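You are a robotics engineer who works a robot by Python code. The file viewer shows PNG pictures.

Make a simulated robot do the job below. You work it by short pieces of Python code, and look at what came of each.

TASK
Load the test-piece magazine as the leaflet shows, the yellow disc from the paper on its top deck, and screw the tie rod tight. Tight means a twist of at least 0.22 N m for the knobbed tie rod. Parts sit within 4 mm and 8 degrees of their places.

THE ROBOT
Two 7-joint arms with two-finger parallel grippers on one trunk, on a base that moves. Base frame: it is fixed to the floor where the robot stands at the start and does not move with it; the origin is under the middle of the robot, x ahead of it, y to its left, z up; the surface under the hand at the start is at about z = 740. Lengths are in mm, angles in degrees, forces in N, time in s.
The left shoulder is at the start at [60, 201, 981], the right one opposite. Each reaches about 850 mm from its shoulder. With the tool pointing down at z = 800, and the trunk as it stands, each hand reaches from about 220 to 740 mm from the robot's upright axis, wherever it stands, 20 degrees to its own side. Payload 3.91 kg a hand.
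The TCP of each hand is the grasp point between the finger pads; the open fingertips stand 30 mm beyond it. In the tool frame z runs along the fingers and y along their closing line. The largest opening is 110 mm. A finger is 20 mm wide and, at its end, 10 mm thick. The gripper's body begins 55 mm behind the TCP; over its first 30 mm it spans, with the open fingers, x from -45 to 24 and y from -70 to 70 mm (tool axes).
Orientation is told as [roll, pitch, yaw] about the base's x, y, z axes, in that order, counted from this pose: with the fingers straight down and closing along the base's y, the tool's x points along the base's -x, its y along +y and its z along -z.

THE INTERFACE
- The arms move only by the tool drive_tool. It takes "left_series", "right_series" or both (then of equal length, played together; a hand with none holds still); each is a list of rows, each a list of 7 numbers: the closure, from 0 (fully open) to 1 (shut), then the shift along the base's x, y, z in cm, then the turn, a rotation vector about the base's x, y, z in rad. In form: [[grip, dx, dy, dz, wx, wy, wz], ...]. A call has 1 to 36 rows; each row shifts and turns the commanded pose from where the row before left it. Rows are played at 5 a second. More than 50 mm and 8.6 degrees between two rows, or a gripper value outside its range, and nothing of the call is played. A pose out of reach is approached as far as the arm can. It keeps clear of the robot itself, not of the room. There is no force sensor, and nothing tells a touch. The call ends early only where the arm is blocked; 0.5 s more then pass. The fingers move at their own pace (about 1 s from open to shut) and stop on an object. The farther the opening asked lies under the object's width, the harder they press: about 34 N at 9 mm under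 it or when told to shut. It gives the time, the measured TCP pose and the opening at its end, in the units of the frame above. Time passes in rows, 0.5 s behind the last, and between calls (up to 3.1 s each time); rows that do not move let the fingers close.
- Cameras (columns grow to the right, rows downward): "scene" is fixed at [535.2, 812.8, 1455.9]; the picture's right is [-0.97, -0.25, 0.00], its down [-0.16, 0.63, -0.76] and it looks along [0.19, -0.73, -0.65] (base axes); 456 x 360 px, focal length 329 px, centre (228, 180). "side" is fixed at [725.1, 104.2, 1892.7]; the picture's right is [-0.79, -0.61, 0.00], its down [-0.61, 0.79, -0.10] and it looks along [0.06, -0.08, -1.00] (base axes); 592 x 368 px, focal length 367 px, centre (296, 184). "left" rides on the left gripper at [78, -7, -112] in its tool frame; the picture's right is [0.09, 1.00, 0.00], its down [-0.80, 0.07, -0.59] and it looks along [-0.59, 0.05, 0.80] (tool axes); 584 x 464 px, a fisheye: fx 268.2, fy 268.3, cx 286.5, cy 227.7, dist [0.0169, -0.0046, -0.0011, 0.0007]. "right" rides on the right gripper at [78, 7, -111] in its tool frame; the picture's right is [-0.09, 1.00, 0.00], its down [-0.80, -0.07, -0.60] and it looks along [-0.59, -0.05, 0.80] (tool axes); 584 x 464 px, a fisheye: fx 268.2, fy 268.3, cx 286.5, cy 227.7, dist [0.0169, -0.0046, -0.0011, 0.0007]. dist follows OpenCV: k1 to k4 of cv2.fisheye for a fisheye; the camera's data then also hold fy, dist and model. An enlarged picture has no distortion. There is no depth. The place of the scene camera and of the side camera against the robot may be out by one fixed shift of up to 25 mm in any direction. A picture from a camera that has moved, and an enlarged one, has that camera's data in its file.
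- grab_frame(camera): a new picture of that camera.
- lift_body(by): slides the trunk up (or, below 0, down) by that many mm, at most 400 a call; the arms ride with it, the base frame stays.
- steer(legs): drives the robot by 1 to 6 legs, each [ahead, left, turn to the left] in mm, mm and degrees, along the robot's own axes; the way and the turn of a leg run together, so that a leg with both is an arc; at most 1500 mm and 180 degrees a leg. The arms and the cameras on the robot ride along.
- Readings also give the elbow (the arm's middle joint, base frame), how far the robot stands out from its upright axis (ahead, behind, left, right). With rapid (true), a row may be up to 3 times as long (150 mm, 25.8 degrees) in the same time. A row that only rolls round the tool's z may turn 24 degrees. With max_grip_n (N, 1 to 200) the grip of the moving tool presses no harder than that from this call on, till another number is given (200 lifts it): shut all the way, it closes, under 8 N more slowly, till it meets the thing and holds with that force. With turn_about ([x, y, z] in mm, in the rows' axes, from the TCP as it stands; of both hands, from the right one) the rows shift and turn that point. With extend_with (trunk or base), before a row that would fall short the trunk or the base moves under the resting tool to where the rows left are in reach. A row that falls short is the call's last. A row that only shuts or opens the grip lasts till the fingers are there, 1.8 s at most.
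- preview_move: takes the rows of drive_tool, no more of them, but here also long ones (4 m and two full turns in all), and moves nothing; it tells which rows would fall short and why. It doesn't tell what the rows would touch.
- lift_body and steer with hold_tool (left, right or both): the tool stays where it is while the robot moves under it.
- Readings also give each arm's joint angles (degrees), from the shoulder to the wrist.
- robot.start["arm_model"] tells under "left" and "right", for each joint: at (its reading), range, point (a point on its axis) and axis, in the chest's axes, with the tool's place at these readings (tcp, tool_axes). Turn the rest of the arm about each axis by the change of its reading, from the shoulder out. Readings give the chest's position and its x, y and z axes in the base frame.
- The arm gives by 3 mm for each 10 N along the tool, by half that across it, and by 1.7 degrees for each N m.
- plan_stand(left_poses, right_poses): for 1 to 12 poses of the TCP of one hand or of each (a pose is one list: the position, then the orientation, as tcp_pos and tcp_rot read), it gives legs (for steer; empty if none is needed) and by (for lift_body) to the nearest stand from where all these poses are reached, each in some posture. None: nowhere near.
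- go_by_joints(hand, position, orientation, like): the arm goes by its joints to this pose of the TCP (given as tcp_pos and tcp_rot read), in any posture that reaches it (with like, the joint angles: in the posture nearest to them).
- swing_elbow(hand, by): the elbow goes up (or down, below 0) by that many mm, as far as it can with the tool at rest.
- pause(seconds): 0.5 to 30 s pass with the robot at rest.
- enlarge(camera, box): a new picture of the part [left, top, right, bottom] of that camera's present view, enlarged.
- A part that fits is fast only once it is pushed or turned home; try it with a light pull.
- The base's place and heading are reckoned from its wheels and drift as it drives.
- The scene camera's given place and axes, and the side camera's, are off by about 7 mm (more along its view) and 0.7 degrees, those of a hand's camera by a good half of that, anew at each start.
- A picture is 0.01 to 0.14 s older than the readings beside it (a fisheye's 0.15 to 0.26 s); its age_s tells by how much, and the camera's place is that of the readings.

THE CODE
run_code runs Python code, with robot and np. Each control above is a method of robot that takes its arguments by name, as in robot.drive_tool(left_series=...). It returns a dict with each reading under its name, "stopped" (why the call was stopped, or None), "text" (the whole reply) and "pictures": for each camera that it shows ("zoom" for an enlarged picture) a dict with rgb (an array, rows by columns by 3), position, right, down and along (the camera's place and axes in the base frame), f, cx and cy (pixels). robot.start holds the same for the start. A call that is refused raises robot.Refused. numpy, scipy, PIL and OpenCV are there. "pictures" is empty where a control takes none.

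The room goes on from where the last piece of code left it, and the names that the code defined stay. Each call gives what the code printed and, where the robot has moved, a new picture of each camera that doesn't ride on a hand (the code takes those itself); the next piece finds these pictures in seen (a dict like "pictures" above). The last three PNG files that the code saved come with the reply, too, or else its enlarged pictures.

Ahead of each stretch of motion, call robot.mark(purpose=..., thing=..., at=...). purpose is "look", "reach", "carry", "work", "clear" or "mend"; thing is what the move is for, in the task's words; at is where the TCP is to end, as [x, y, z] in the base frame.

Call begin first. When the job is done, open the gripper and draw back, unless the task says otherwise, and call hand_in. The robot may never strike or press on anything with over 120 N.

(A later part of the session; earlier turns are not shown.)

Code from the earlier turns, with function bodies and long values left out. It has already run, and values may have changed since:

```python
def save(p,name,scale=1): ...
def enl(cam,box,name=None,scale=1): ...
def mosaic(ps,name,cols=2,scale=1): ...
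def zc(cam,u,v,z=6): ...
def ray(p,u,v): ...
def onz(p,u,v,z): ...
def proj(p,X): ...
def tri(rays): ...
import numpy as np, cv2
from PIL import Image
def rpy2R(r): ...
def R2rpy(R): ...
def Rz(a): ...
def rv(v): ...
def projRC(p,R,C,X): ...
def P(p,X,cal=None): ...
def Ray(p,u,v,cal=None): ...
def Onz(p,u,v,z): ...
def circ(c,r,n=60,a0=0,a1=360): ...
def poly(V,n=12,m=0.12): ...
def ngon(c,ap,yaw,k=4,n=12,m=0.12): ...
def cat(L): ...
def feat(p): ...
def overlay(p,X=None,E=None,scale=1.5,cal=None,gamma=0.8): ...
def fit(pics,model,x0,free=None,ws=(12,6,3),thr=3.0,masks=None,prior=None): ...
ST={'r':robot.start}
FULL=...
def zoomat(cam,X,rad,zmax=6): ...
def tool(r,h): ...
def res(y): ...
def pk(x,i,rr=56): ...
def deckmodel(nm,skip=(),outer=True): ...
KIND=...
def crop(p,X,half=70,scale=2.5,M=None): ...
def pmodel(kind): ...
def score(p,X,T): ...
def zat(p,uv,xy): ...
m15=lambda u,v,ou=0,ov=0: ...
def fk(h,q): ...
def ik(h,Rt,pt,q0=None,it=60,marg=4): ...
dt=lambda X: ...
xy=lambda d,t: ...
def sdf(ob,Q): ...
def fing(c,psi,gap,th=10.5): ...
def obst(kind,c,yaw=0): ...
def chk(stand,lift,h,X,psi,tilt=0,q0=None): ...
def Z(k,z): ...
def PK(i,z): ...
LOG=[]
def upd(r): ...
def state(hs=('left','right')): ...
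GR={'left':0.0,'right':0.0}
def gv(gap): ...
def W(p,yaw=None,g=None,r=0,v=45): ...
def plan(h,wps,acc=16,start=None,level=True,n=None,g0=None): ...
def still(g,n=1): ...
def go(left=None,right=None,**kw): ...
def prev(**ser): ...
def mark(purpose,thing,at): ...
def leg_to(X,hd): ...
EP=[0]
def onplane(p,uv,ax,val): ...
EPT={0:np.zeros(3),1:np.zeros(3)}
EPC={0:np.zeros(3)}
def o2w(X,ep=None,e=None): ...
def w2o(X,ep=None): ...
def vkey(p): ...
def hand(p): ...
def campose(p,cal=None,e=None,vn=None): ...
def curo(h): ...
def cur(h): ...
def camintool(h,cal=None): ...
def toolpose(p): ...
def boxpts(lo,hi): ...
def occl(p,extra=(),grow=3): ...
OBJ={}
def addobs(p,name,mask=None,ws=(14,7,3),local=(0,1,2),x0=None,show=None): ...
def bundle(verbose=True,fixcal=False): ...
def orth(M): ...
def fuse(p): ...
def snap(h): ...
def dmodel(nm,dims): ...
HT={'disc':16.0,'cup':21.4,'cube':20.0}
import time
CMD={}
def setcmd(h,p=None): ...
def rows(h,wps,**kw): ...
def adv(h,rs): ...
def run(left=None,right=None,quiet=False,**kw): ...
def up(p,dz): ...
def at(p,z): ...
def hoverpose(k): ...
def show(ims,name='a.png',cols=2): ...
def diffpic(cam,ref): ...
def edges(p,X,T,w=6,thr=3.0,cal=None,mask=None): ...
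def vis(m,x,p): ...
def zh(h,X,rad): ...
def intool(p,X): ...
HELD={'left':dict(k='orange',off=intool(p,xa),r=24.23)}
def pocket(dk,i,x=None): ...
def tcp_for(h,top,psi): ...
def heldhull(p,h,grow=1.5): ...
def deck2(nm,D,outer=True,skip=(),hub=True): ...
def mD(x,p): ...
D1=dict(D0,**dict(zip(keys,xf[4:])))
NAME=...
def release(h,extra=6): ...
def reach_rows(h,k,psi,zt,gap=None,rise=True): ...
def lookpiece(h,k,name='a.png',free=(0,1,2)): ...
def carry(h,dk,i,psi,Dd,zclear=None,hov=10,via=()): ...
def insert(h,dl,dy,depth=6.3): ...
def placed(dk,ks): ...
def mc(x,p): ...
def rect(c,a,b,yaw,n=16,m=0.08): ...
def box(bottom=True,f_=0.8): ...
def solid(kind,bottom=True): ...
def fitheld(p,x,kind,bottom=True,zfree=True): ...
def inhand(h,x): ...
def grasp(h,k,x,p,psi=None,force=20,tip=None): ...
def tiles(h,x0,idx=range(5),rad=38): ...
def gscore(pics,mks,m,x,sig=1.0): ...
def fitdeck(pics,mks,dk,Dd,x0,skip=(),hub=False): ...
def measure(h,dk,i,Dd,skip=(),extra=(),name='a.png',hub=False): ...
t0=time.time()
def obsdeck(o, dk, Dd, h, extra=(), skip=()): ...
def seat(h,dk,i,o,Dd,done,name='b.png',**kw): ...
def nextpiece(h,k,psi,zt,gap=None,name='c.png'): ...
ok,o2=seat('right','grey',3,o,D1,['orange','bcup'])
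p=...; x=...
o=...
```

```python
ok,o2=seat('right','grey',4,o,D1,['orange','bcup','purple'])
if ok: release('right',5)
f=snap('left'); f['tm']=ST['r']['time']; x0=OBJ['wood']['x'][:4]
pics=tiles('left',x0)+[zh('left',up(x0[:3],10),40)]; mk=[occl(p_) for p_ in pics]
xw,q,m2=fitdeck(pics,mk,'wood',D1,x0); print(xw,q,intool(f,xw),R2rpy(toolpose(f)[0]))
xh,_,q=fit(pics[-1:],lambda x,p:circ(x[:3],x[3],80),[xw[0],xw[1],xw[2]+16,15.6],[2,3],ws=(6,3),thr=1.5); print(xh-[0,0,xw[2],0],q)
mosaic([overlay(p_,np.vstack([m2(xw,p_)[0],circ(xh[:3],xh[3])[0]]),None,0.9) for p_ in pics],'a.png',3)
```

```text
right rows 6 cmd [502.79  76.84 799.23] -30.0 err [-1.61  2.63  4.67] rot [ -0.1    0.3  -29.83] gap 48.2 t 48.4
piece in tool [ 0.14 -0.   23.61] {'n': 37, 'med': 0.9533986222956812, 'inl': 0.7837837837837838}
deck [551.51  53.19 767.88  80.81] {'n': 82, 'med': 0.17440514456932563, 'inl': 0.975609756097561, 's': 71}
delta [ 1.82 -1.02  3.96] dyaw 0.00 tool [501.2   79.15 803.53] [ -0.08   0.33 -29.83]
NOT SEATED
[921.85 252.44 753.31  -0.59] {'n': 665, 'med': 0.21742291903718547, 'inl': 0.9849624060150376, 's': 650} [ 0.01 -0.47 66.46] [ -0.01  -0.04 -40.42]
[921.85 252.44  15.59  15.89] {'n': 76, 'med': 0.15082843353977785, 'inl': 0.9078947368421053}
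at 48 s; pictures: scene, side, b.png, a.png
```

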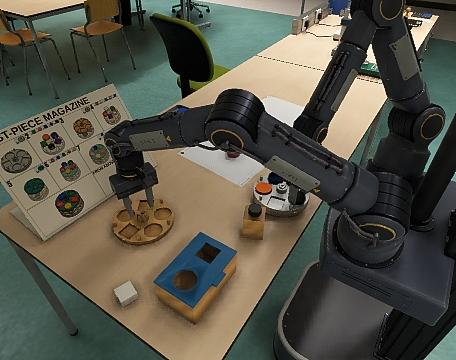

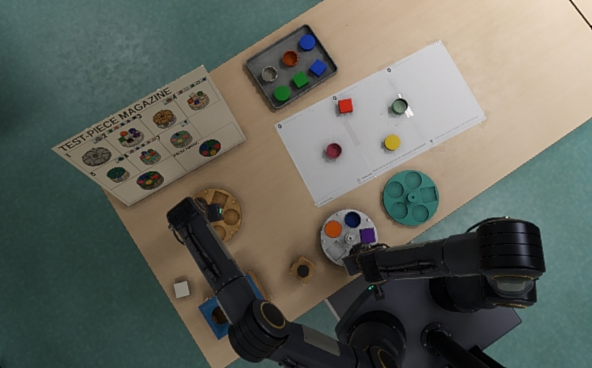

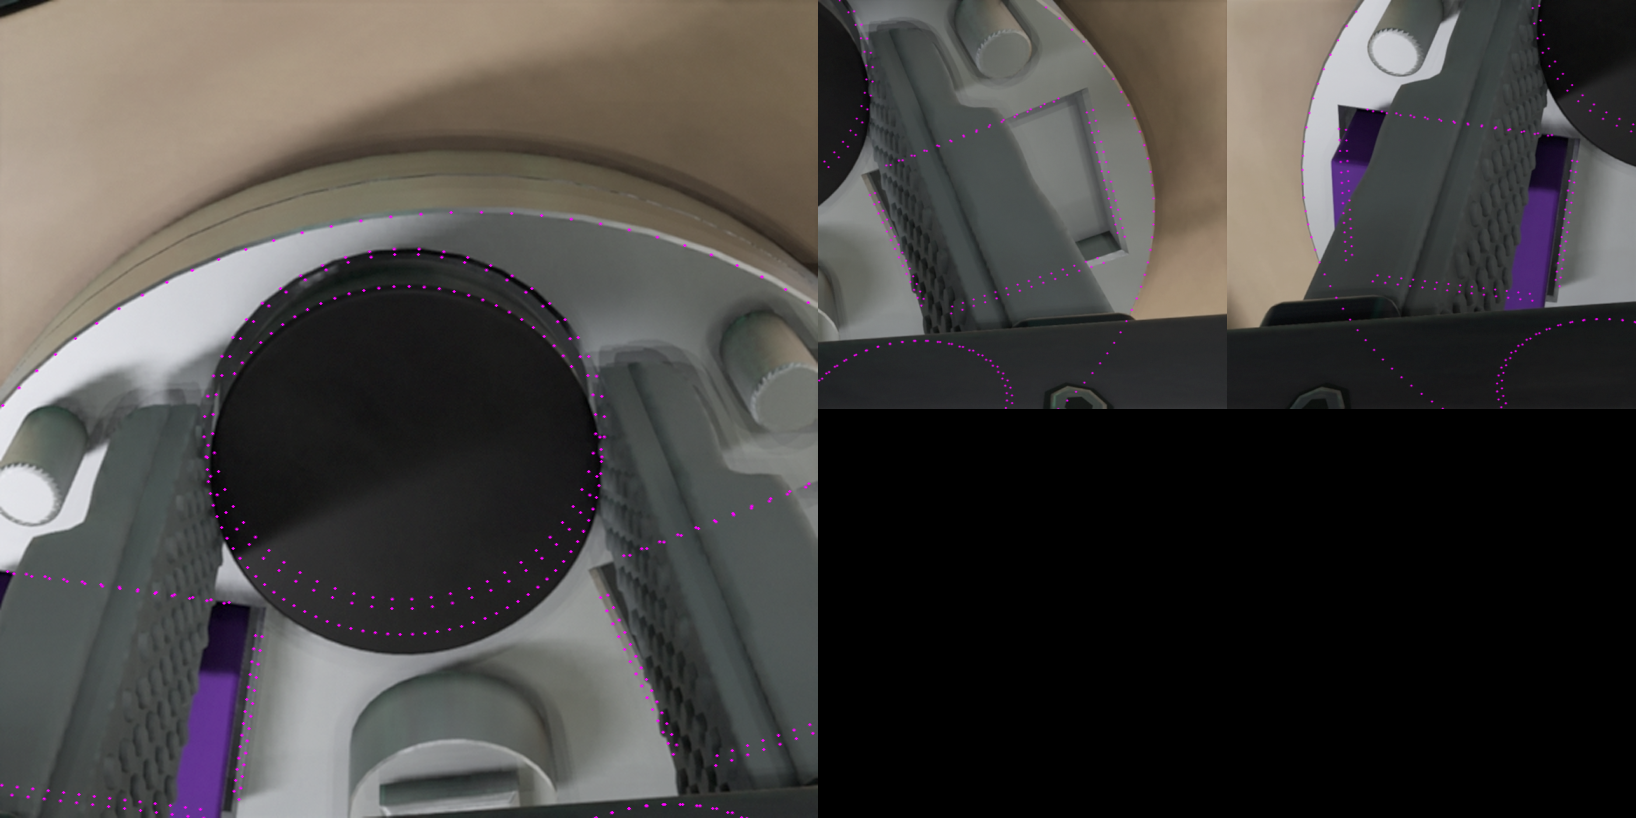

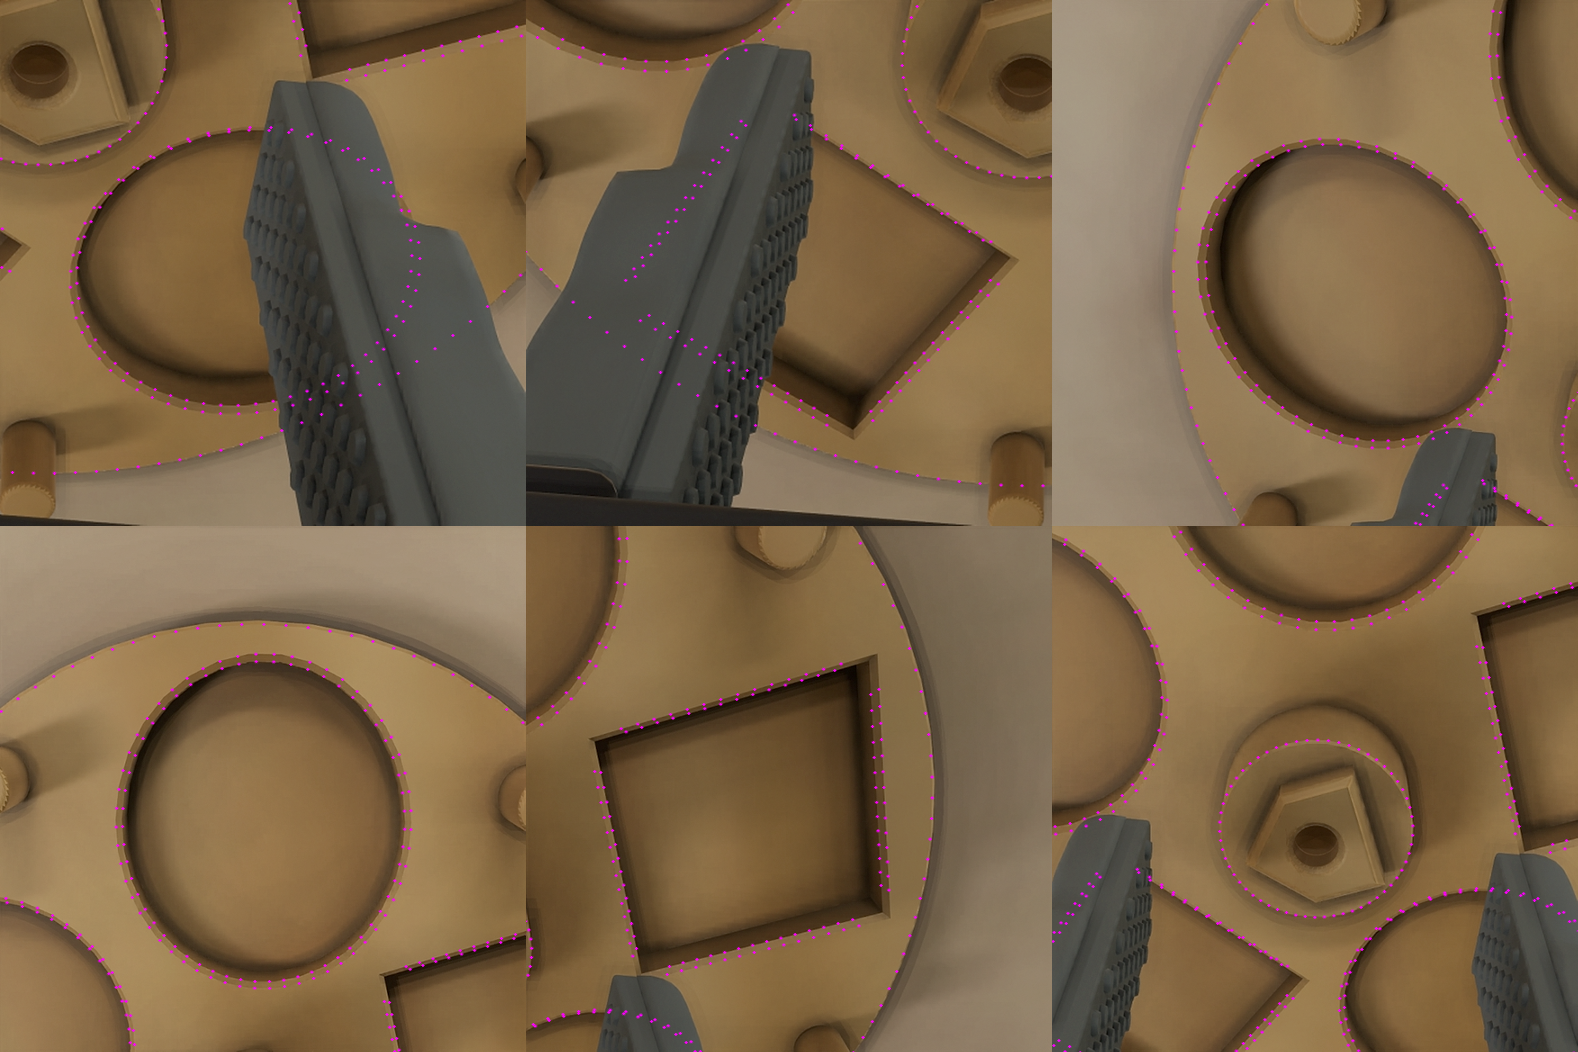

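```python
ph=o2[4][0]; Rt,tt=toolpose(ph); xd=o2[2]
def tilted(x,p):
    # x: centre of top in tool frame, tilt about tool y (deg)
    Rl=Rt@rv(np.radians([0,x[3],0])); a=np.radians(np.arange(0,360,4))
    X=np.stack([24.1*np.cos(a),24.1*np.sin(a),0*a+0.2],-1); T=np.stack([-np.sin(a),np.cos(a),0*a],-1)
    return X@Rl.T+tt+Rt@x[:3],T@Rl.T
best=None
for t0_ in (-15,-10,-5,0,5,10,15):
    xt,_,q=fit([ph],tilted,[-1.15,0,23.5,t0_],ws=(10,5,3),thr=1.5,prior=[2,1,1,10]); print(t0_,xt,q)
    if best is None or q['n']*q['inl']>best[0]: best=(q['n']*q['inl'],xt)
xt=best[1]; Rl=Rt@rv(np.radians([0,xt[3],0])); c=tt+Rt@xt[:3]; pc=pk(xd,4,D1['ring'])
fw=-Rt[:,0]
for nm,v in dict(near_bottom=[24.25,0,16],far_bottom=[-24.25,0,16],near_top=[24.25,0,0],far_top=[-24.25,0,0]).items():
    X=c+Rl@v-pc; print(nm,'along %.2f z %.2f'%(X@fw,X[2]),'side %.2f'%(X@Rt[:,1]))
im=overlay(ph,tilted(xt,ph)[0],None,1.7,gamma=0.5)
ps=zoomat('scene',pc,40); ps2=zoomat('side',pc,40)
mosaic([im,overlay(ps,None,None,2,gamma=0.6)],'a.png',2); state(['right']); print(LOG[-2]['right_joint angles'],LOG[-2]['right_elbow'],LOG[-1]['right_elbow'])
```

```text
-15 [-0.06  0.08 22.35 -9.45] {'n': 89, 'med': 0.08605951576911584, 'inl': 1.0}
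-10 [-0.06  0.07 22.35 -9.45] {'n': 87, 'med': 0.08706934363679457, 'inl': 1.0}
-5 [-0.06  0.08 22.35 -9.46] {'n': 90, 'med': 0.09300954929729864, 'inl': 1.0}
0 [-0.07  0.08 22.36 -9.45] {'n': 90, 'med': 0.08680291434893465, 'inl': 1.0}
5 [-0.06  0.07 22.35 -9.46] {'n': 89, 'med': 0.09319592288329828, 'inl': 1.0}
10 [-0.08  0.08 22.32 -9.23] {'n': 61, 'med': 0.14219412458645794, 'inl': 0.8524590163934426}
15 [-0.6   0.06 22.08 -4.2 ] {'n': 55, 'med': 0.41425053498220865, 'inl': 0.9090909090909091}
near_bottom along -23.24 z -6.35 side 0.05
far_bottom along 24.60 z 1.34 side 0.05
near_top along -25.87 z 9.45 side 0.05
far_top along 21.97 z 17.14 side 0.05
right [499.3, 78.6, 803.9] [-0.1, 0.3, -29.8] gap 48.2 q [-45.9, 44.7, 3.3, 118.9, -27.5, 35.1, 84.8]
t 48.4 base [223.4, 121.3, -18.9] chest [224.1, 119.6, 981.1]
[-45.6, 42.4, 4.3, 118.7, -26.7, 37.6, 84.1] [387.8, -78.0, 1272.1] [395.1, -70.2, 1264.1]
at 48 s; pictures: a.png
```

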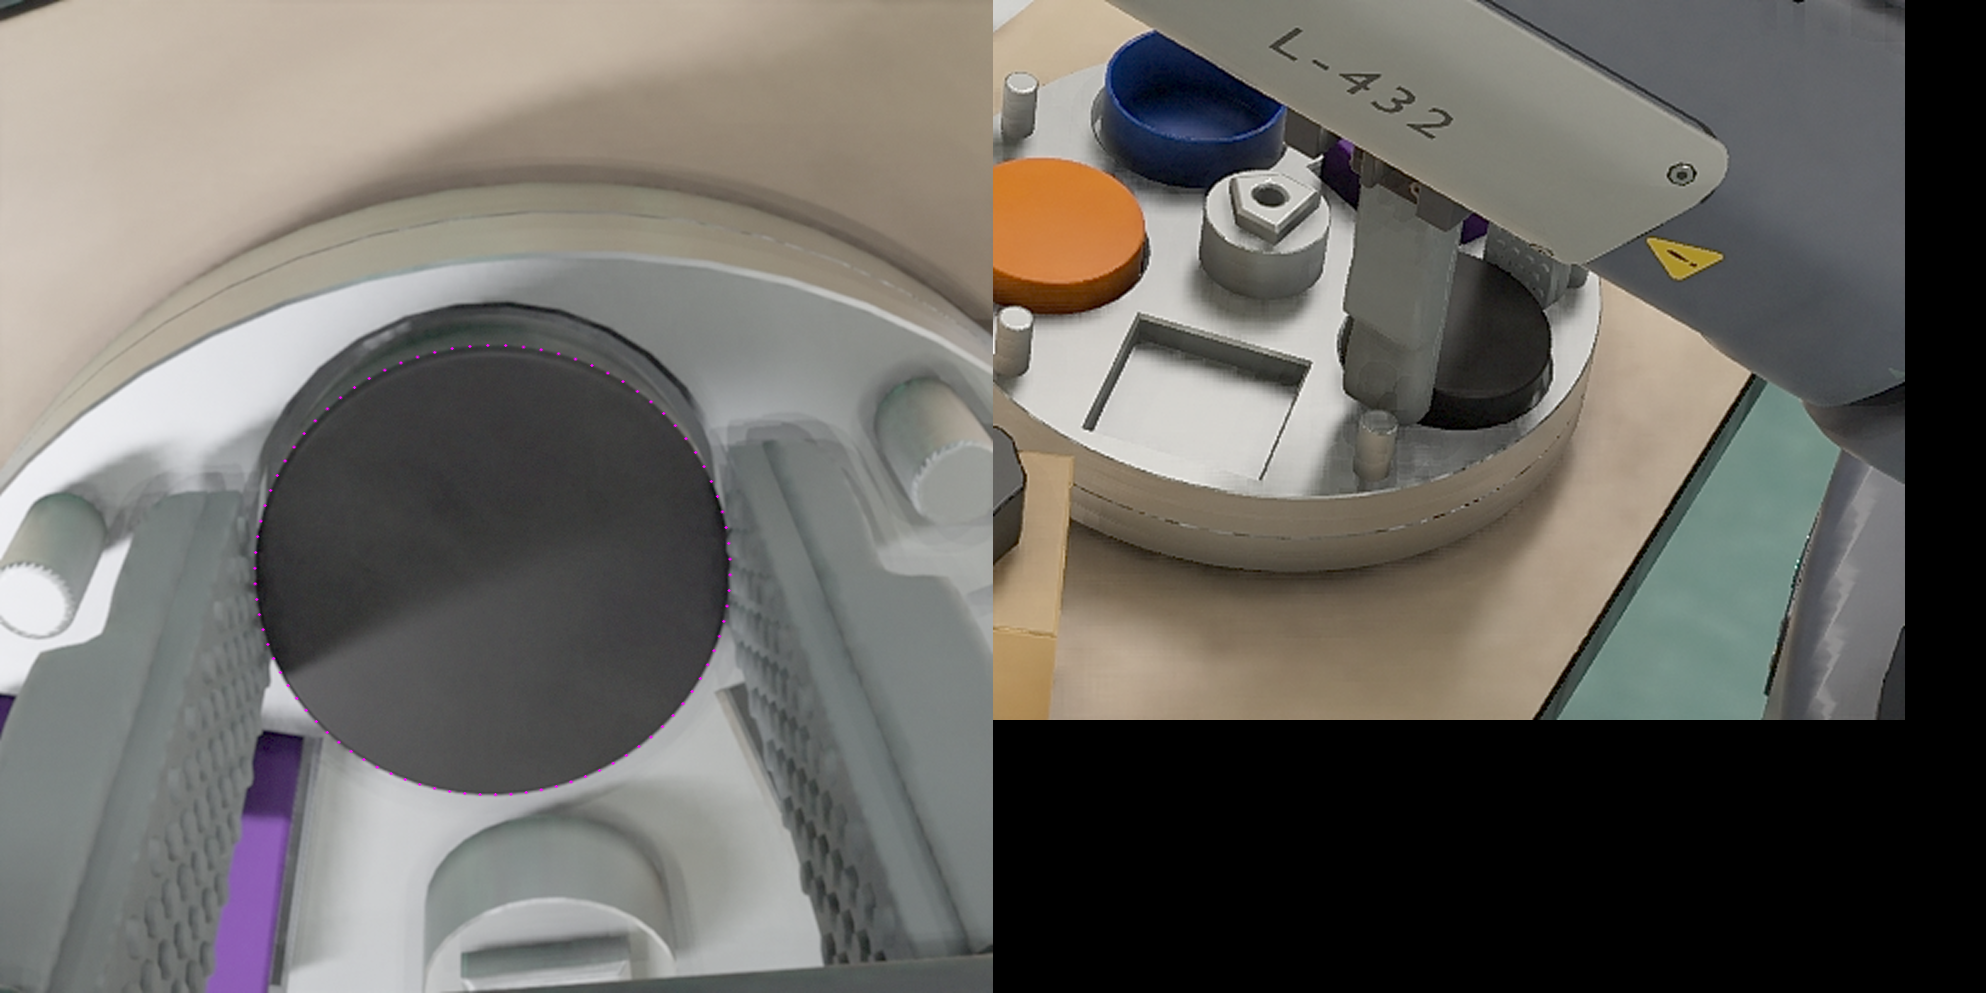

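```python
gx=OBJ['grey']['x'][:4]
m2=deck2('grey',D1,hub=False)
xs_,_,q=fit([ps],deck2('grey',D1,skip=(2,3,4),hub=False),gx,[0,1,3],ws=(3,2),thr=2); print('deck in scene',xs_,gx,q)
shift=xs_[:3]-xd[:3]
def disc_scene(x,p):
    Rl=Rt@rv(np.radians([0,xt[3],0])); a=np.radians(np.arange(-95,96,3))
    X=np.stack([24.15*np.cos(a),24.15*np.sin(a),0*a+0.2],-1); T=np.stack([-np.sin(a),np.cos(a),0*a],-1)
    return X@Rl.T+tt+Rt@xt[:3]+shift+x[0]*fw+[0,0,x[1]],T@Rl.T
X,T=disc_scene([0,0],ps); X2=X+16*(Rt@rv(np.radians([0,xt[3],0])))[:,2]
im=overlay(ps,np.vstack([X,X2[::2],m2(xs_,ps)[0]]),None,6,gamma=0.6); u,v=(P(ps,pk(xs_,4,55))[0]*6).astype(int)
Image.fromarray(im[v-420:v+380,u-500:u+500]).save('a.png')
# deck in the hand picture again, with the hub's foot and shoulder
def m3(x,p):
    az=np.degrees(np.arctan2(*(np.array(p['position'])-x[:3])[1::-1]))
    return cat([m2(x,p),circ(up(x[:3],15.7),15.85,60),circ(x[:3],15.9,30,az-70,az+70)])
pics=o2[4]+[zh('right',up(gx[:3],8),30)]; mk=[occl(p_,[heldhull(p_,'right',3)]+placed('grey',['purple'])) for p_ in pics]
x3,_,q=fit(pics,m3,xd,ws=(6,3,2),thr=2,masks=mk); print(x3,xd,q)
mosaic([overlay(p_,m3(x3,p_)[0],None,1.4) for p_ in (pics[0],pics[-1])],'b.png',2)
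```

```text
deck in scene [551.89  52.31 767.1   80.62] [552.12  52.31 767.1   80.84] {'n': 184, 'med': 0.20434731438920997, 'inl': 0.9728260869565217}
[551.5   53.2  767.84  80.8 ] [551.51  53.19 767.88  80.81] {'n': 116, 'med': 0.16426015001097924, 'inl': 0.9568965517241379}
at 48 s; pictures: a.png, b.png
```

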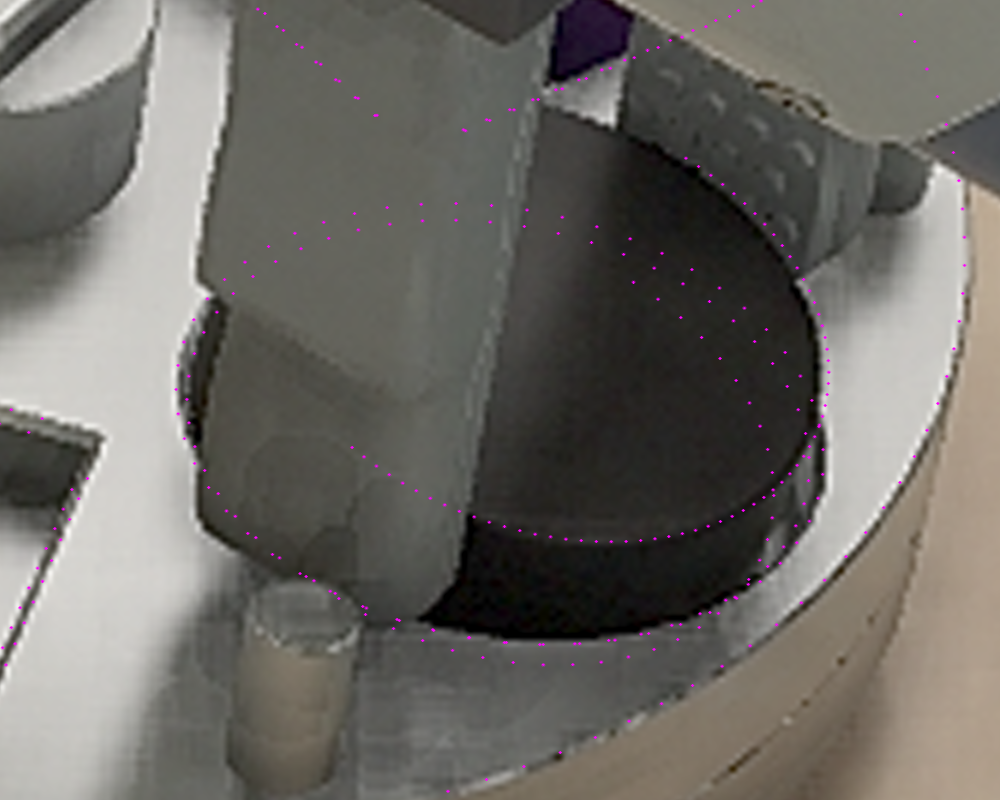

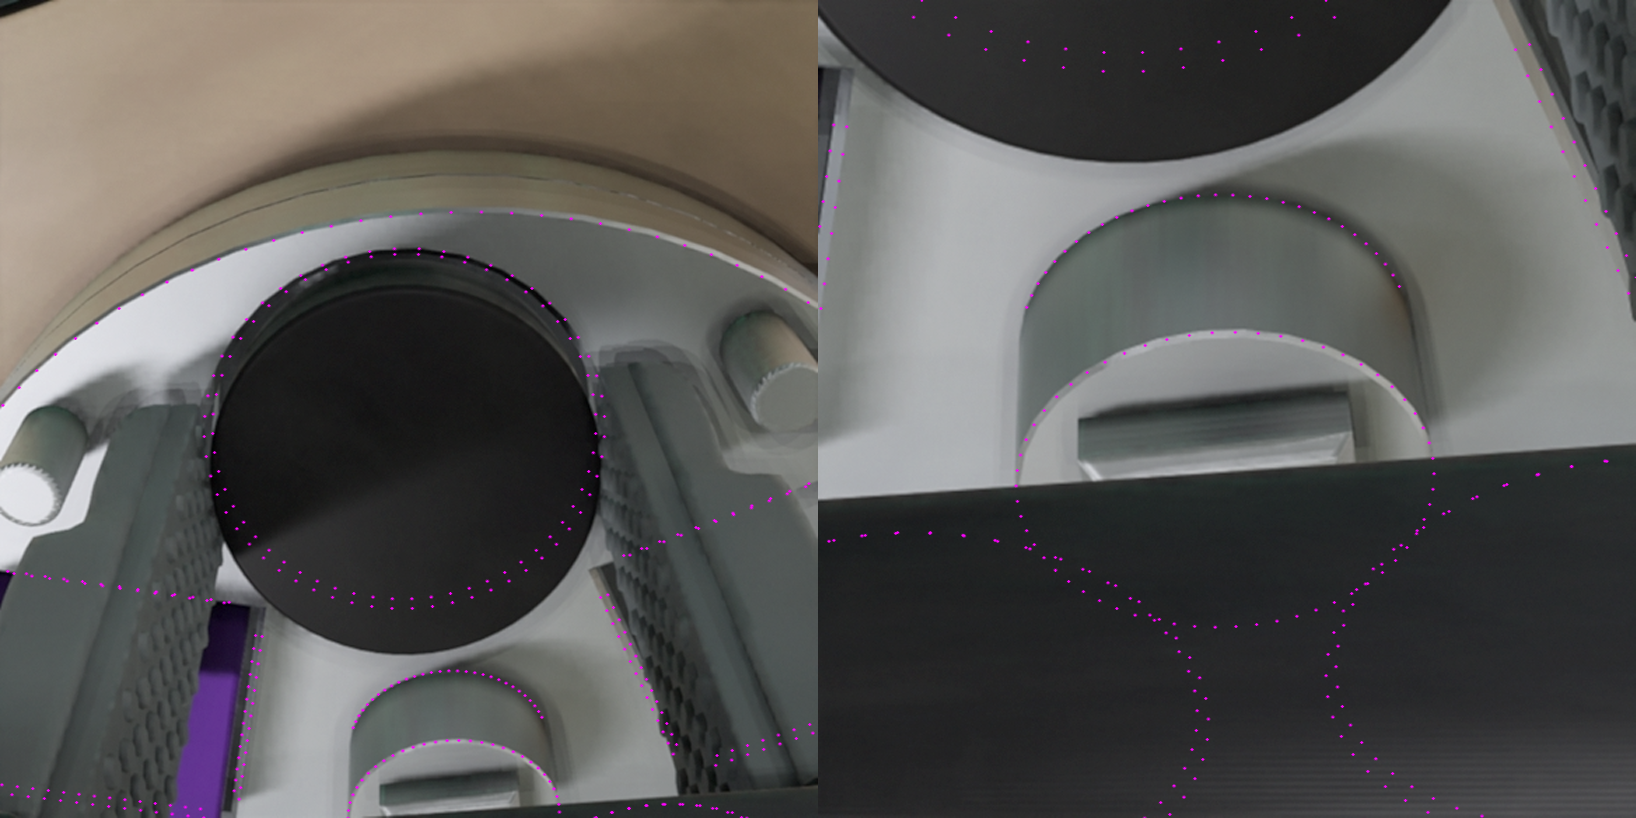

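```python
a,y=CMD['right']; T1=a-1.9*fw; T2=T1+[0,0,-1.5]
rs=rows('right',[W(T1,v=2),W(T2,v=2)],acc=4)+still(1,3)
mark('mend','black disc',T2); run(right=rs)
def tiltcheck(h,dk,i,Dd,done,r0=24.1):
    global Rt,tt
    o2=measure(h,dk,i,Dd,extra=placed(dk,done),name='b.png'); ph=o2[4][0]; Rt,tt=toolpose(ph); best=None
    for t0_ in (-8,0,8):
        xt,_,q=fit([ph],tilted,[*HELD[h]['off'],t0_],ws=(10,5,3),thr=1.5,prior=[2,1,1,10])
        if best is None or q['n']*q['inl']>best[0]: best=(q['n']*q['inl'],xt,q)
    xt=best[1]; c=tt+Rt@xt[:3]; pc=pk(o2[2],i,Dd['ring']); print('tilt fit',xt,best[2],'top centre over pocket (tool axes)',Rt.T@(c-pc))
    return o2,xt
o2,xt=tiltcheck('right','grey',4,D1,['orange','bcup','purple'])
```

```text
right rows 6 cmd [501.15  77.79 797.74] -30.0 err [-0.16 -0.22  2.66] rot [  0.1    0.2  -29.93] gap 48.2 t 49.7
piece in tool [-1.38  0.03 23.6 ] {'n': 66, 'med': 0.3626971076692854, 'inl': 0.9848484848484849}
deck [551.9   52.3  768.21  80.79] {'n': 76, 'med': 0.1695881693221229, 'inl': 0.9868421052631579, 's': 74}
delta [1.06 0.21 7.51] dyaw 0.00 tool [500.92  77.77 800.3 ] [  0.06   0.15 -29.94]
tilt fit [-0.52  0.07 22.17 -0.96] {'n': 88, 'med': 0.08993118797175478, 'inl': 1.0} top centre over pocket (tool axes) [ 1.69 -0.66 -9.92]
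at 50 s; pictures: scene, side, b.png
```

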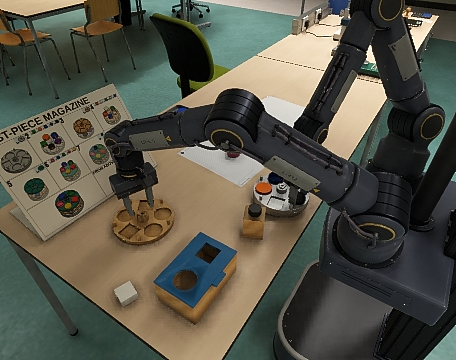

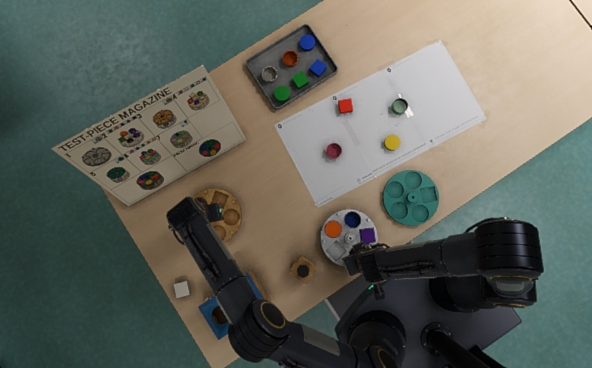

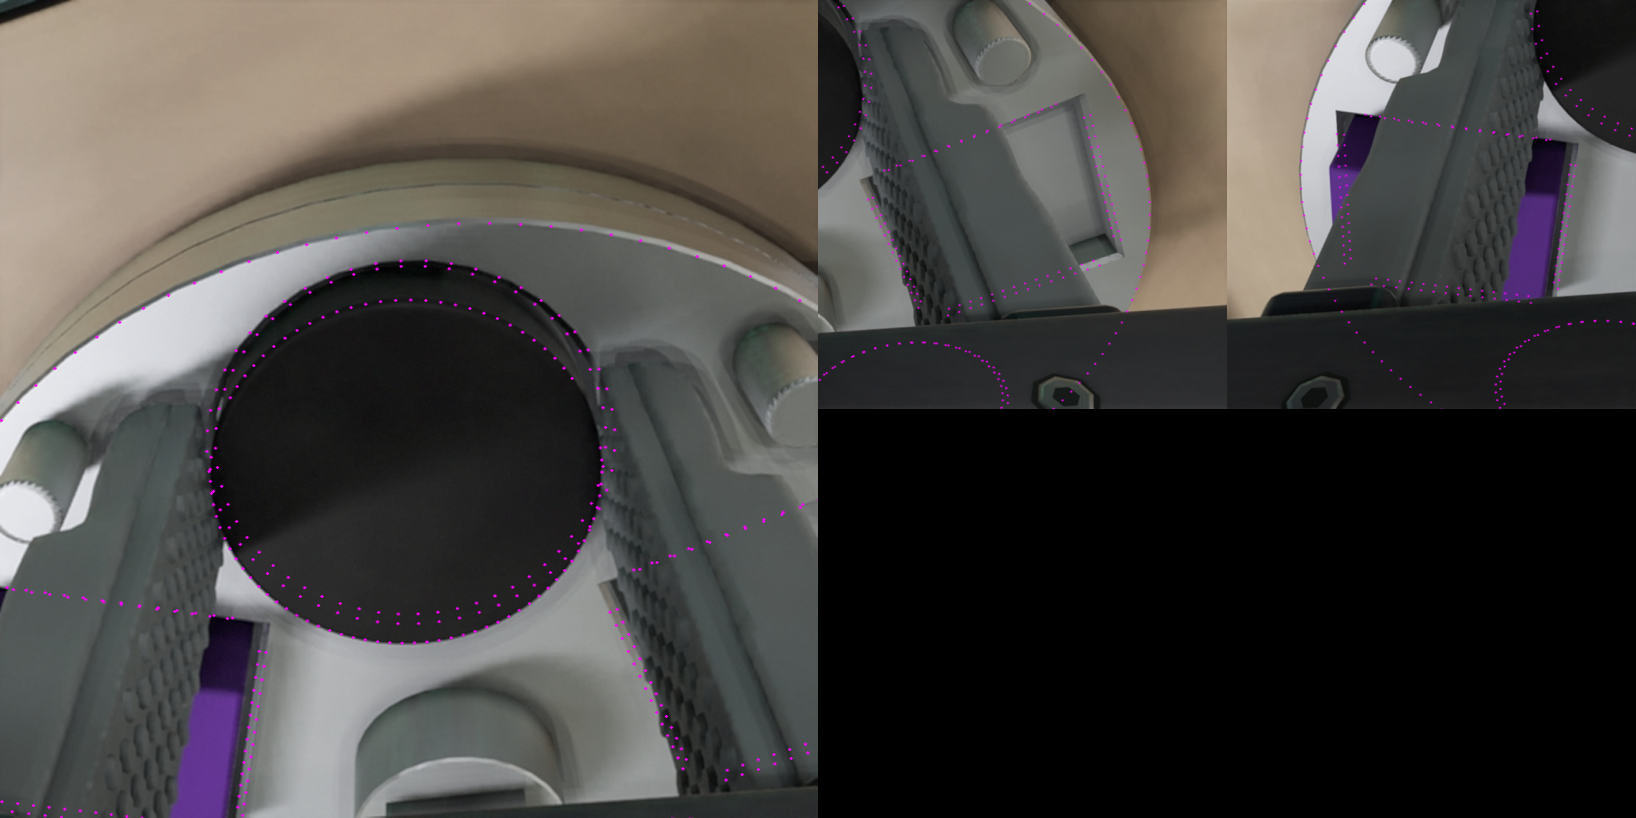

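```python
release('right',5)
f=snap('left'); f['tm']=ST['r']['time']
pics=tiles('left',xw)+[zh('left',up(xw[:3],10),40)]; mk=[occl(p_) for p_ in pics]
xw,q,m2=fitdeck(pics,mk,'wood',D1,xw); print(xw,q,intool(f,xw))
setcmd('left',f); a,y=CMD['left']; Gp=up(xw[:3],3+30)
rs=rows('left',[W(at(xw,a[2]-8),r=5,v=14),W(Gp,v=14)],acc=12)+still(GR['left'],2)+still(1)
mark('reach','wooden deck',Gp); run(left=rs,max_grip_n=34)
def deckinhand(h,dk,x0,Dd,name='a.png'):
    f=snap(h); f['tm']=ST['r']['time']; pics=tiles(h,x0); R,t=toolpose(f)
    hubh=np.vstack([circ(up(x0[:3],z),17,24)[0] for z in (0,22)]); mk=[occl(p_,[hubh]) for p_ in pics]
    x,q,m2=fitdeck(pics,mk,dk,Dd,x0)
    def mt(y,p):
        X,T=m2(y[:4],p); Rq=rv(np.radians([y[4],y[5],0])); return (X-y[:3])@Rq.T+y[:3],T@Rq.T
    y,_,q2=fit(pics,mt,[*x,0,0],ws=(5,3,2),thr=2,masks=mk)
    print(dk,'deck',y,q2,'in tool',intool(f,y),'yaw rel %.2f'%(y[3]-R2rpy(R)[2]),'tool',t,R2rpy(R))
    mosaic([overlay(p_,mt(y,p_)[0],None,0.85) for p_ in pics]+[overlay(f,None,None,0.85)],name,3)
    return y,f
y,f=deckinhand('left','wood',xw,D1)
HELD['left']=dict(k='wood',off=intool(f,y),yaw=y[3]-R2rpy(toolpose(f)[0])[2])
```

```text
right rows 1 cmd [501.15  77.79 797.74] -30.0 err [-0.46  0.38  2.06] rot [  0.     0.2  -29.93] gap 53.3 t 50.5
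[921.85 252.49 753.39  -0.59] {'n': 747, 'med': 0.13364245088984184, 'inl': 0.9852744310575636, 's': 685} [ 0.25 -0.48 66.43]
left rows 7 cmd [921.85 252.49 786.39] -40.42 err [-1.47  0.56 -0.09] rot [ -0.1    0.1  -40.43] gap 31.4 t 53.2
wood deck [921.23 251.28 754.06  -0.57   0.02   0.03] {'n': 555, 'med': 0.1311539299624948, 'inl': 0.990990990990991} in tool [-1.43  0.05 33.28] yaw rel 39.82 tool [920.19 252.19 787.34] [ -0.12   0.07 -40.38]
at 53 s; pictures: scene, side, a.png
```

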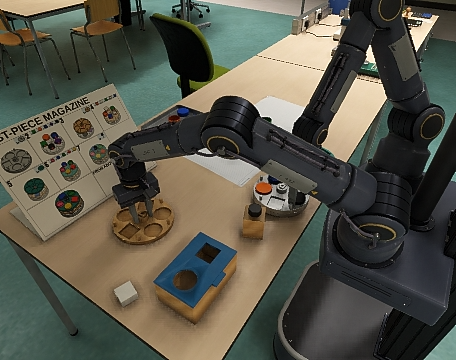

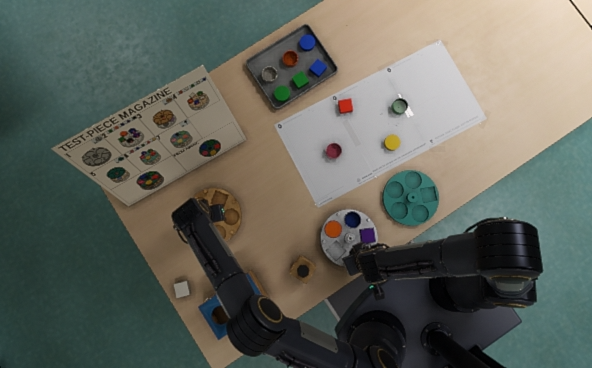

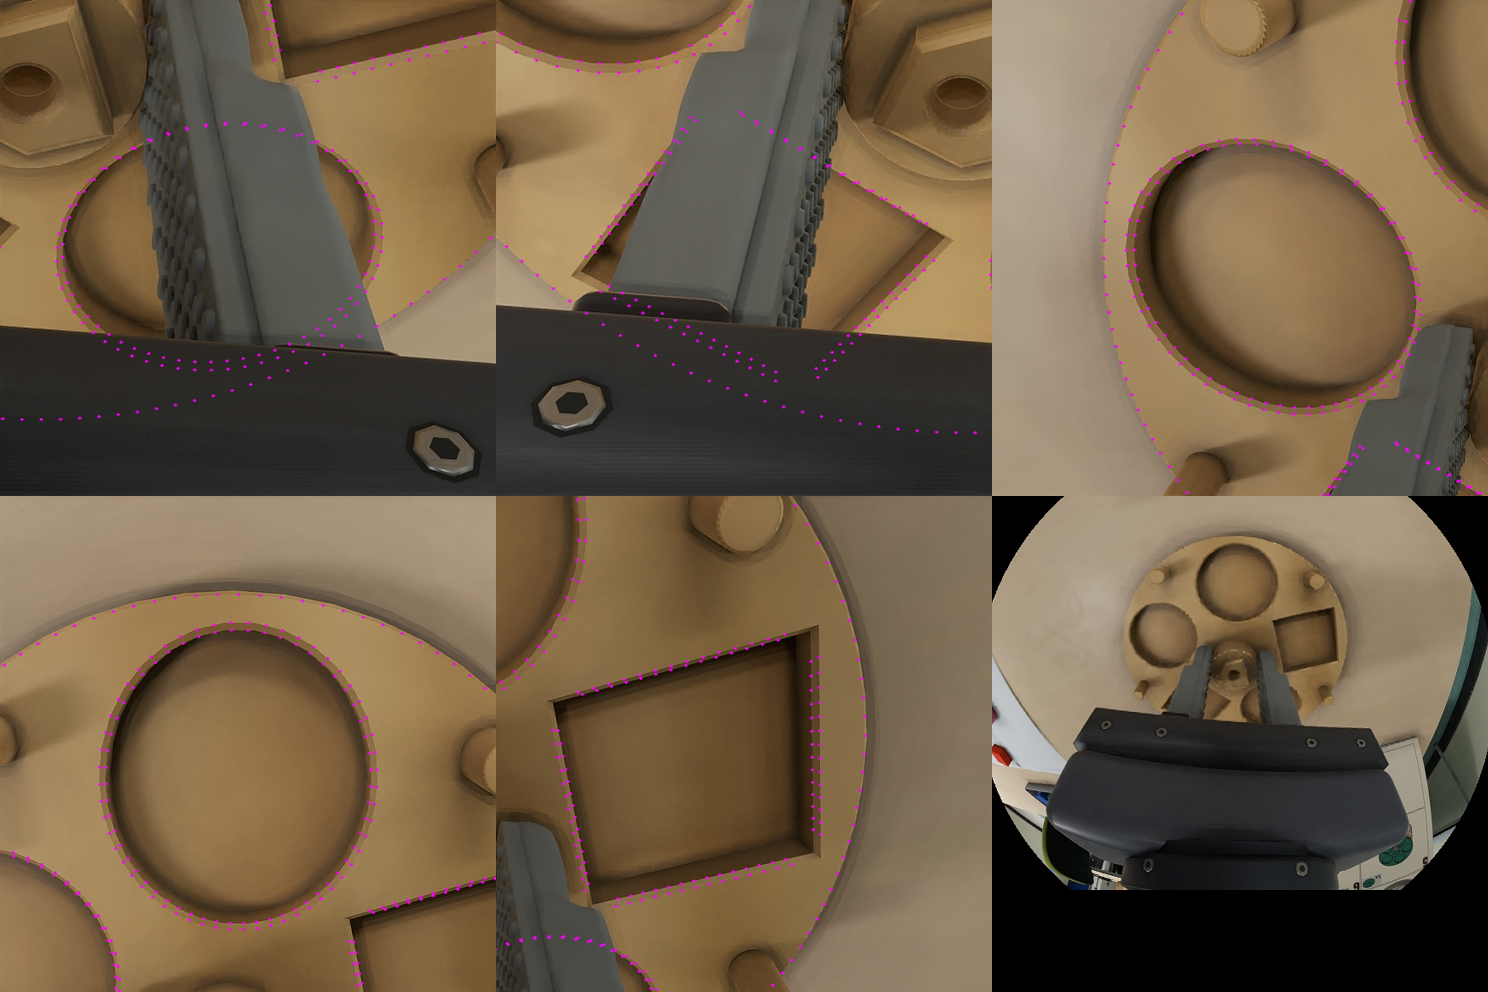

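```python
mark('carry','wooden deck',up(CMD['left'][0],110))
r=upd(robot.lift_body(by=110)); state()
for h in CMD: CMD[h]=(up(CMD[h][0],110),CMD[h][1])
y2,f=deckinhand('left','wood',[*up(y[:3],110),y[3]],D1)
ps=zoomat('scene',OBJ['grey']['x'][:3],100); pr5=zh('right',OBJ['grey']['x'][:3],98)
mosaic([overlay(ps,None,None,1.8),overlay(pr5,None,None,1.3)],'b.png',2)
```

```text
left [918.3, 252.4, 896.3] [-0.1, 0.1, -40.4] gap 31.4 q [13.4, 56.8, -0.7, 56.4, -21.1, 63.4, -26.3]
right [499.5, 77.7, 909.3] [0.0, 0.2, -29.9] gap 53.3 q [-45.7, 45.4, 3.5, 119.3, -28.7, 34.1, 86.1]
t 55.1 base [223.5, 121.3, -18.9] chest [225.2, 119.8, 1088.8]
wood deck [921.31 252.31 863.16  -0.58  -0.04   0.02] {'n': 544, 'med': 0.1338626885656205, 'inl': 0.9871323529411765} in tool [-1.43  0.06 33.29] yaw rel 39.81 tool [920.25 253.23 896.45] [ -0.12   0.06 -40.39]
at 55 s; pictures: scene, side, a.png, b.png
```

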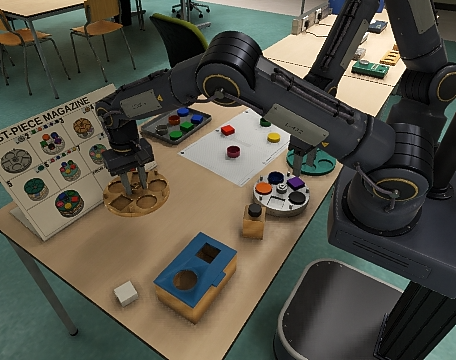

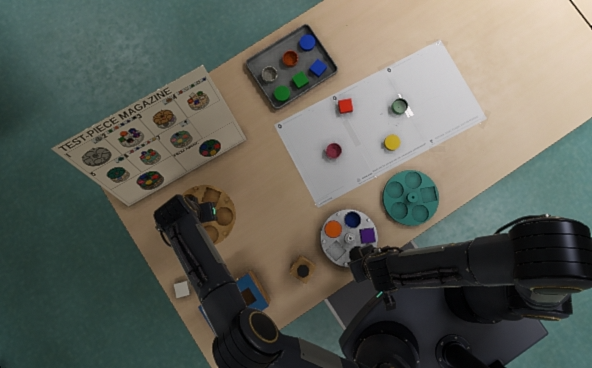

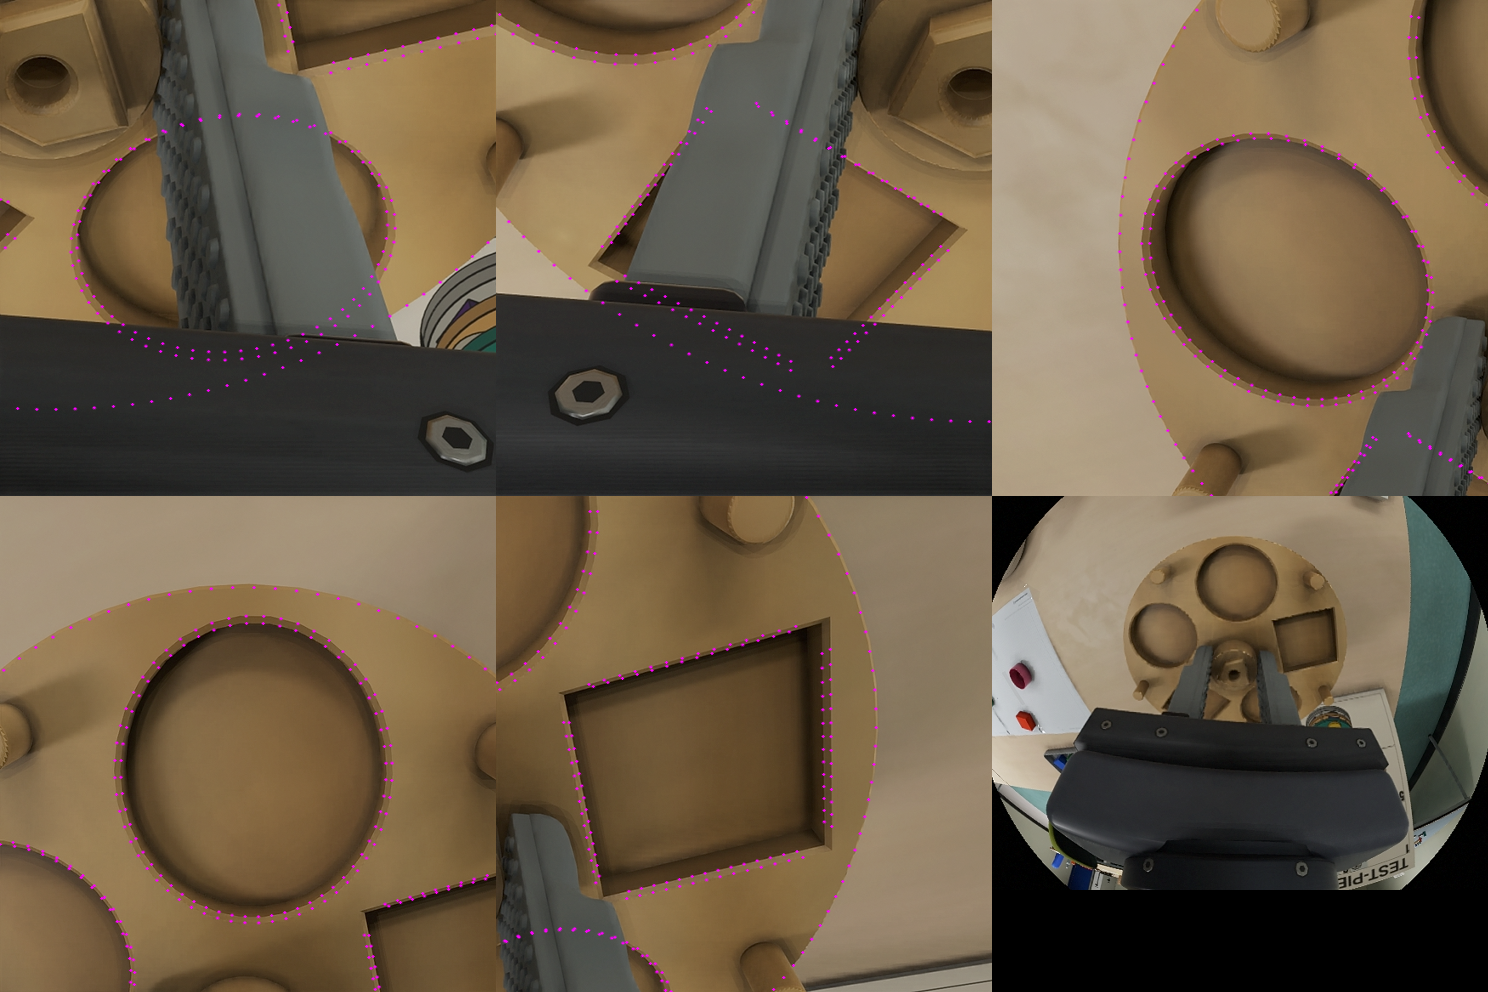

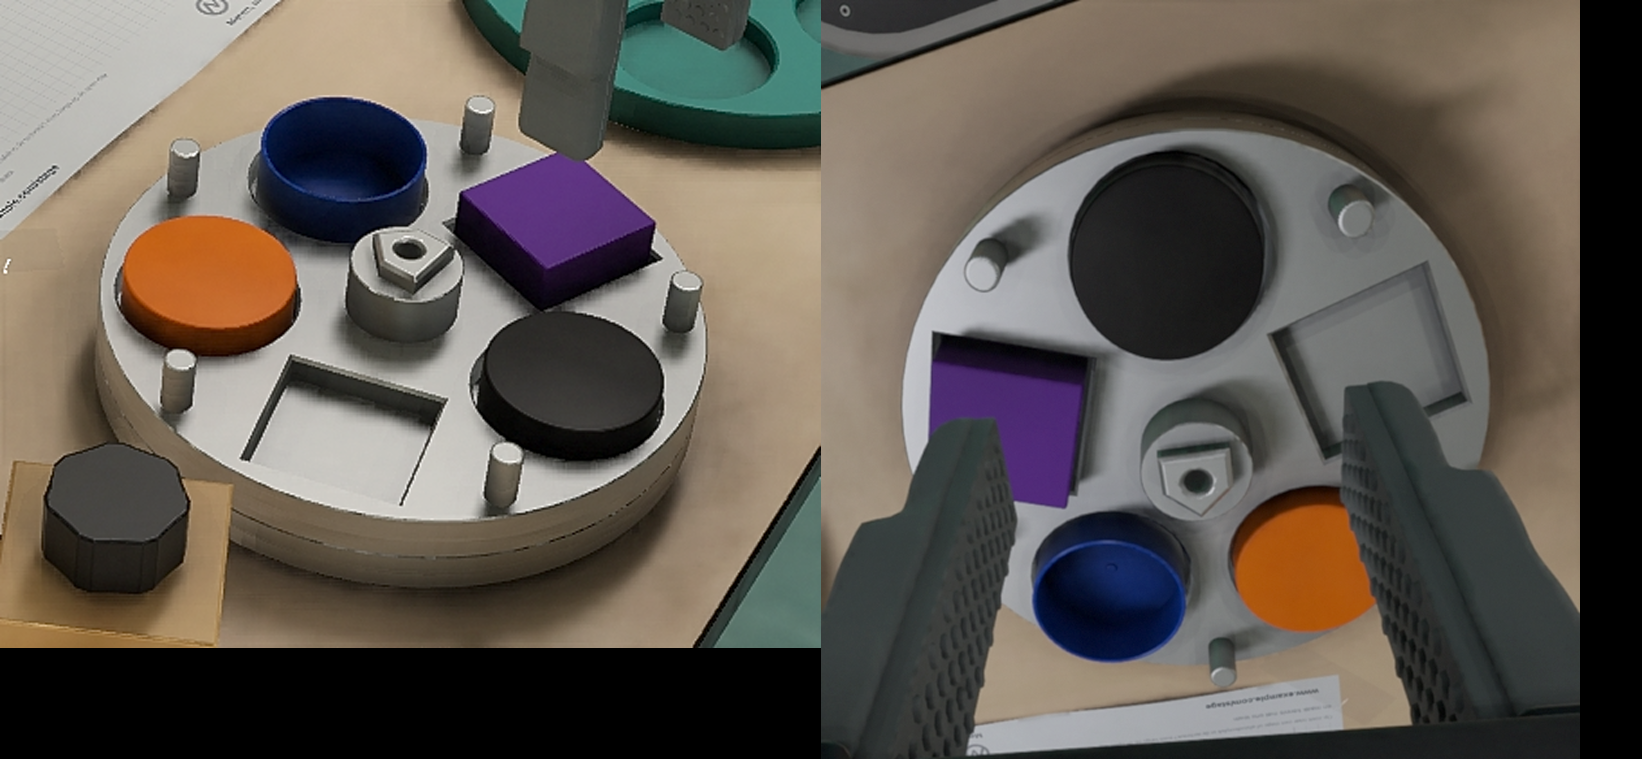

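```python
tgt=w2o([*xy(330,-95),0]); leg=leg_to(tgt,-19.05+55); print(leg)
bx=ST['r']['robot x, y, heading']; pos=np.array(bx[:2],float); hd=bx[2]; B0=Rz(hd)[:2,:2]
rel={h:B0.T@(cur(h)[0][:2]-pos) for h in CMD}
for i in range(10):
    pos=pos+Rz(hd+leg[2]/20)[:2,:2]@np.array(leg[:2])/10; hd+=leg[2]/10; B=Rz(hd)[:2,:2]
    if i%2: print(dt(pos).round(),'L',dt(pos+B@rel['left']).round(),'R',dt(pos+B@rel['right']).round(),'mast',dt(pos+B@[-110,-75]).round())
mark('reach','green block',hoverpose('gcube'))
r=upd(robot.steer(legs=[leg])); print(r['text'])
EP[0]=2; EPC[2]=np.array([*r['robot x, y, heading'][:2],0.]); EPT[2]=np.array([*(o2w(EPC[2],1)-EPC[2])[:2],EPT[1][2]])
print(dt(o2w(EPC[2])))
```

```text
[7.951318348233569, -337.2445485605136, 54.85]
[180. 121.] L [717. 583.] R [442. 223.] mast [86. 26.]
[201.  57.] L [640. 613.] R [438. 207.] mast [127. -54.]
[233.  -2.] L [559. 628.] R [438. 190.] mast [ 182. -125.]
[276. -54.] L [476. 626.] R [441. 174.] mast [ 249. -184.]
[329. -97.] L [395. 609.] R [447. 159.] mast [ 327. -230.]
time: 58.1
left_tcp_pos: [572.3, 439.4, 896.4]
left_tcp_rot: [-0.1, 0.1, 14.6]
left_finger_gap: 31.4
left_joint angles: [13.3, 56.8, -0.7, 56.4, -21.1, 63.4, -26.3]
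left_elbow: [360.7, 253.7, 1243.9]
right_tcp_pos: [474.8, -2.6, 908.7]
right_tcp_rot: [-0.2, 0.1, 25.0]
right_finger_gap: 53.3
right_joint angles: [-45.7, 45.3, 3.5, 119.3, -28.7, 34.2, 86.1]
right_elbow: [537.1, -168.2, 1377.3]
trunk travel left (down, up): [-535.0, 55.0]
robot x, y, heading: [283.0, -207.8, 36.3]
stands out: [664.0, 287.0, 411.0, 298.0]
chest position: [282.1, -203.9, 1091.2]
chest axes: [[0.8081, 0.589, -0.0022], [-0.589, 0.8081, -0.0013], [0.001, 0.0024, 1.0]]
[ 336.63 -102.54]
at 58 s; pictures: scene, side
```

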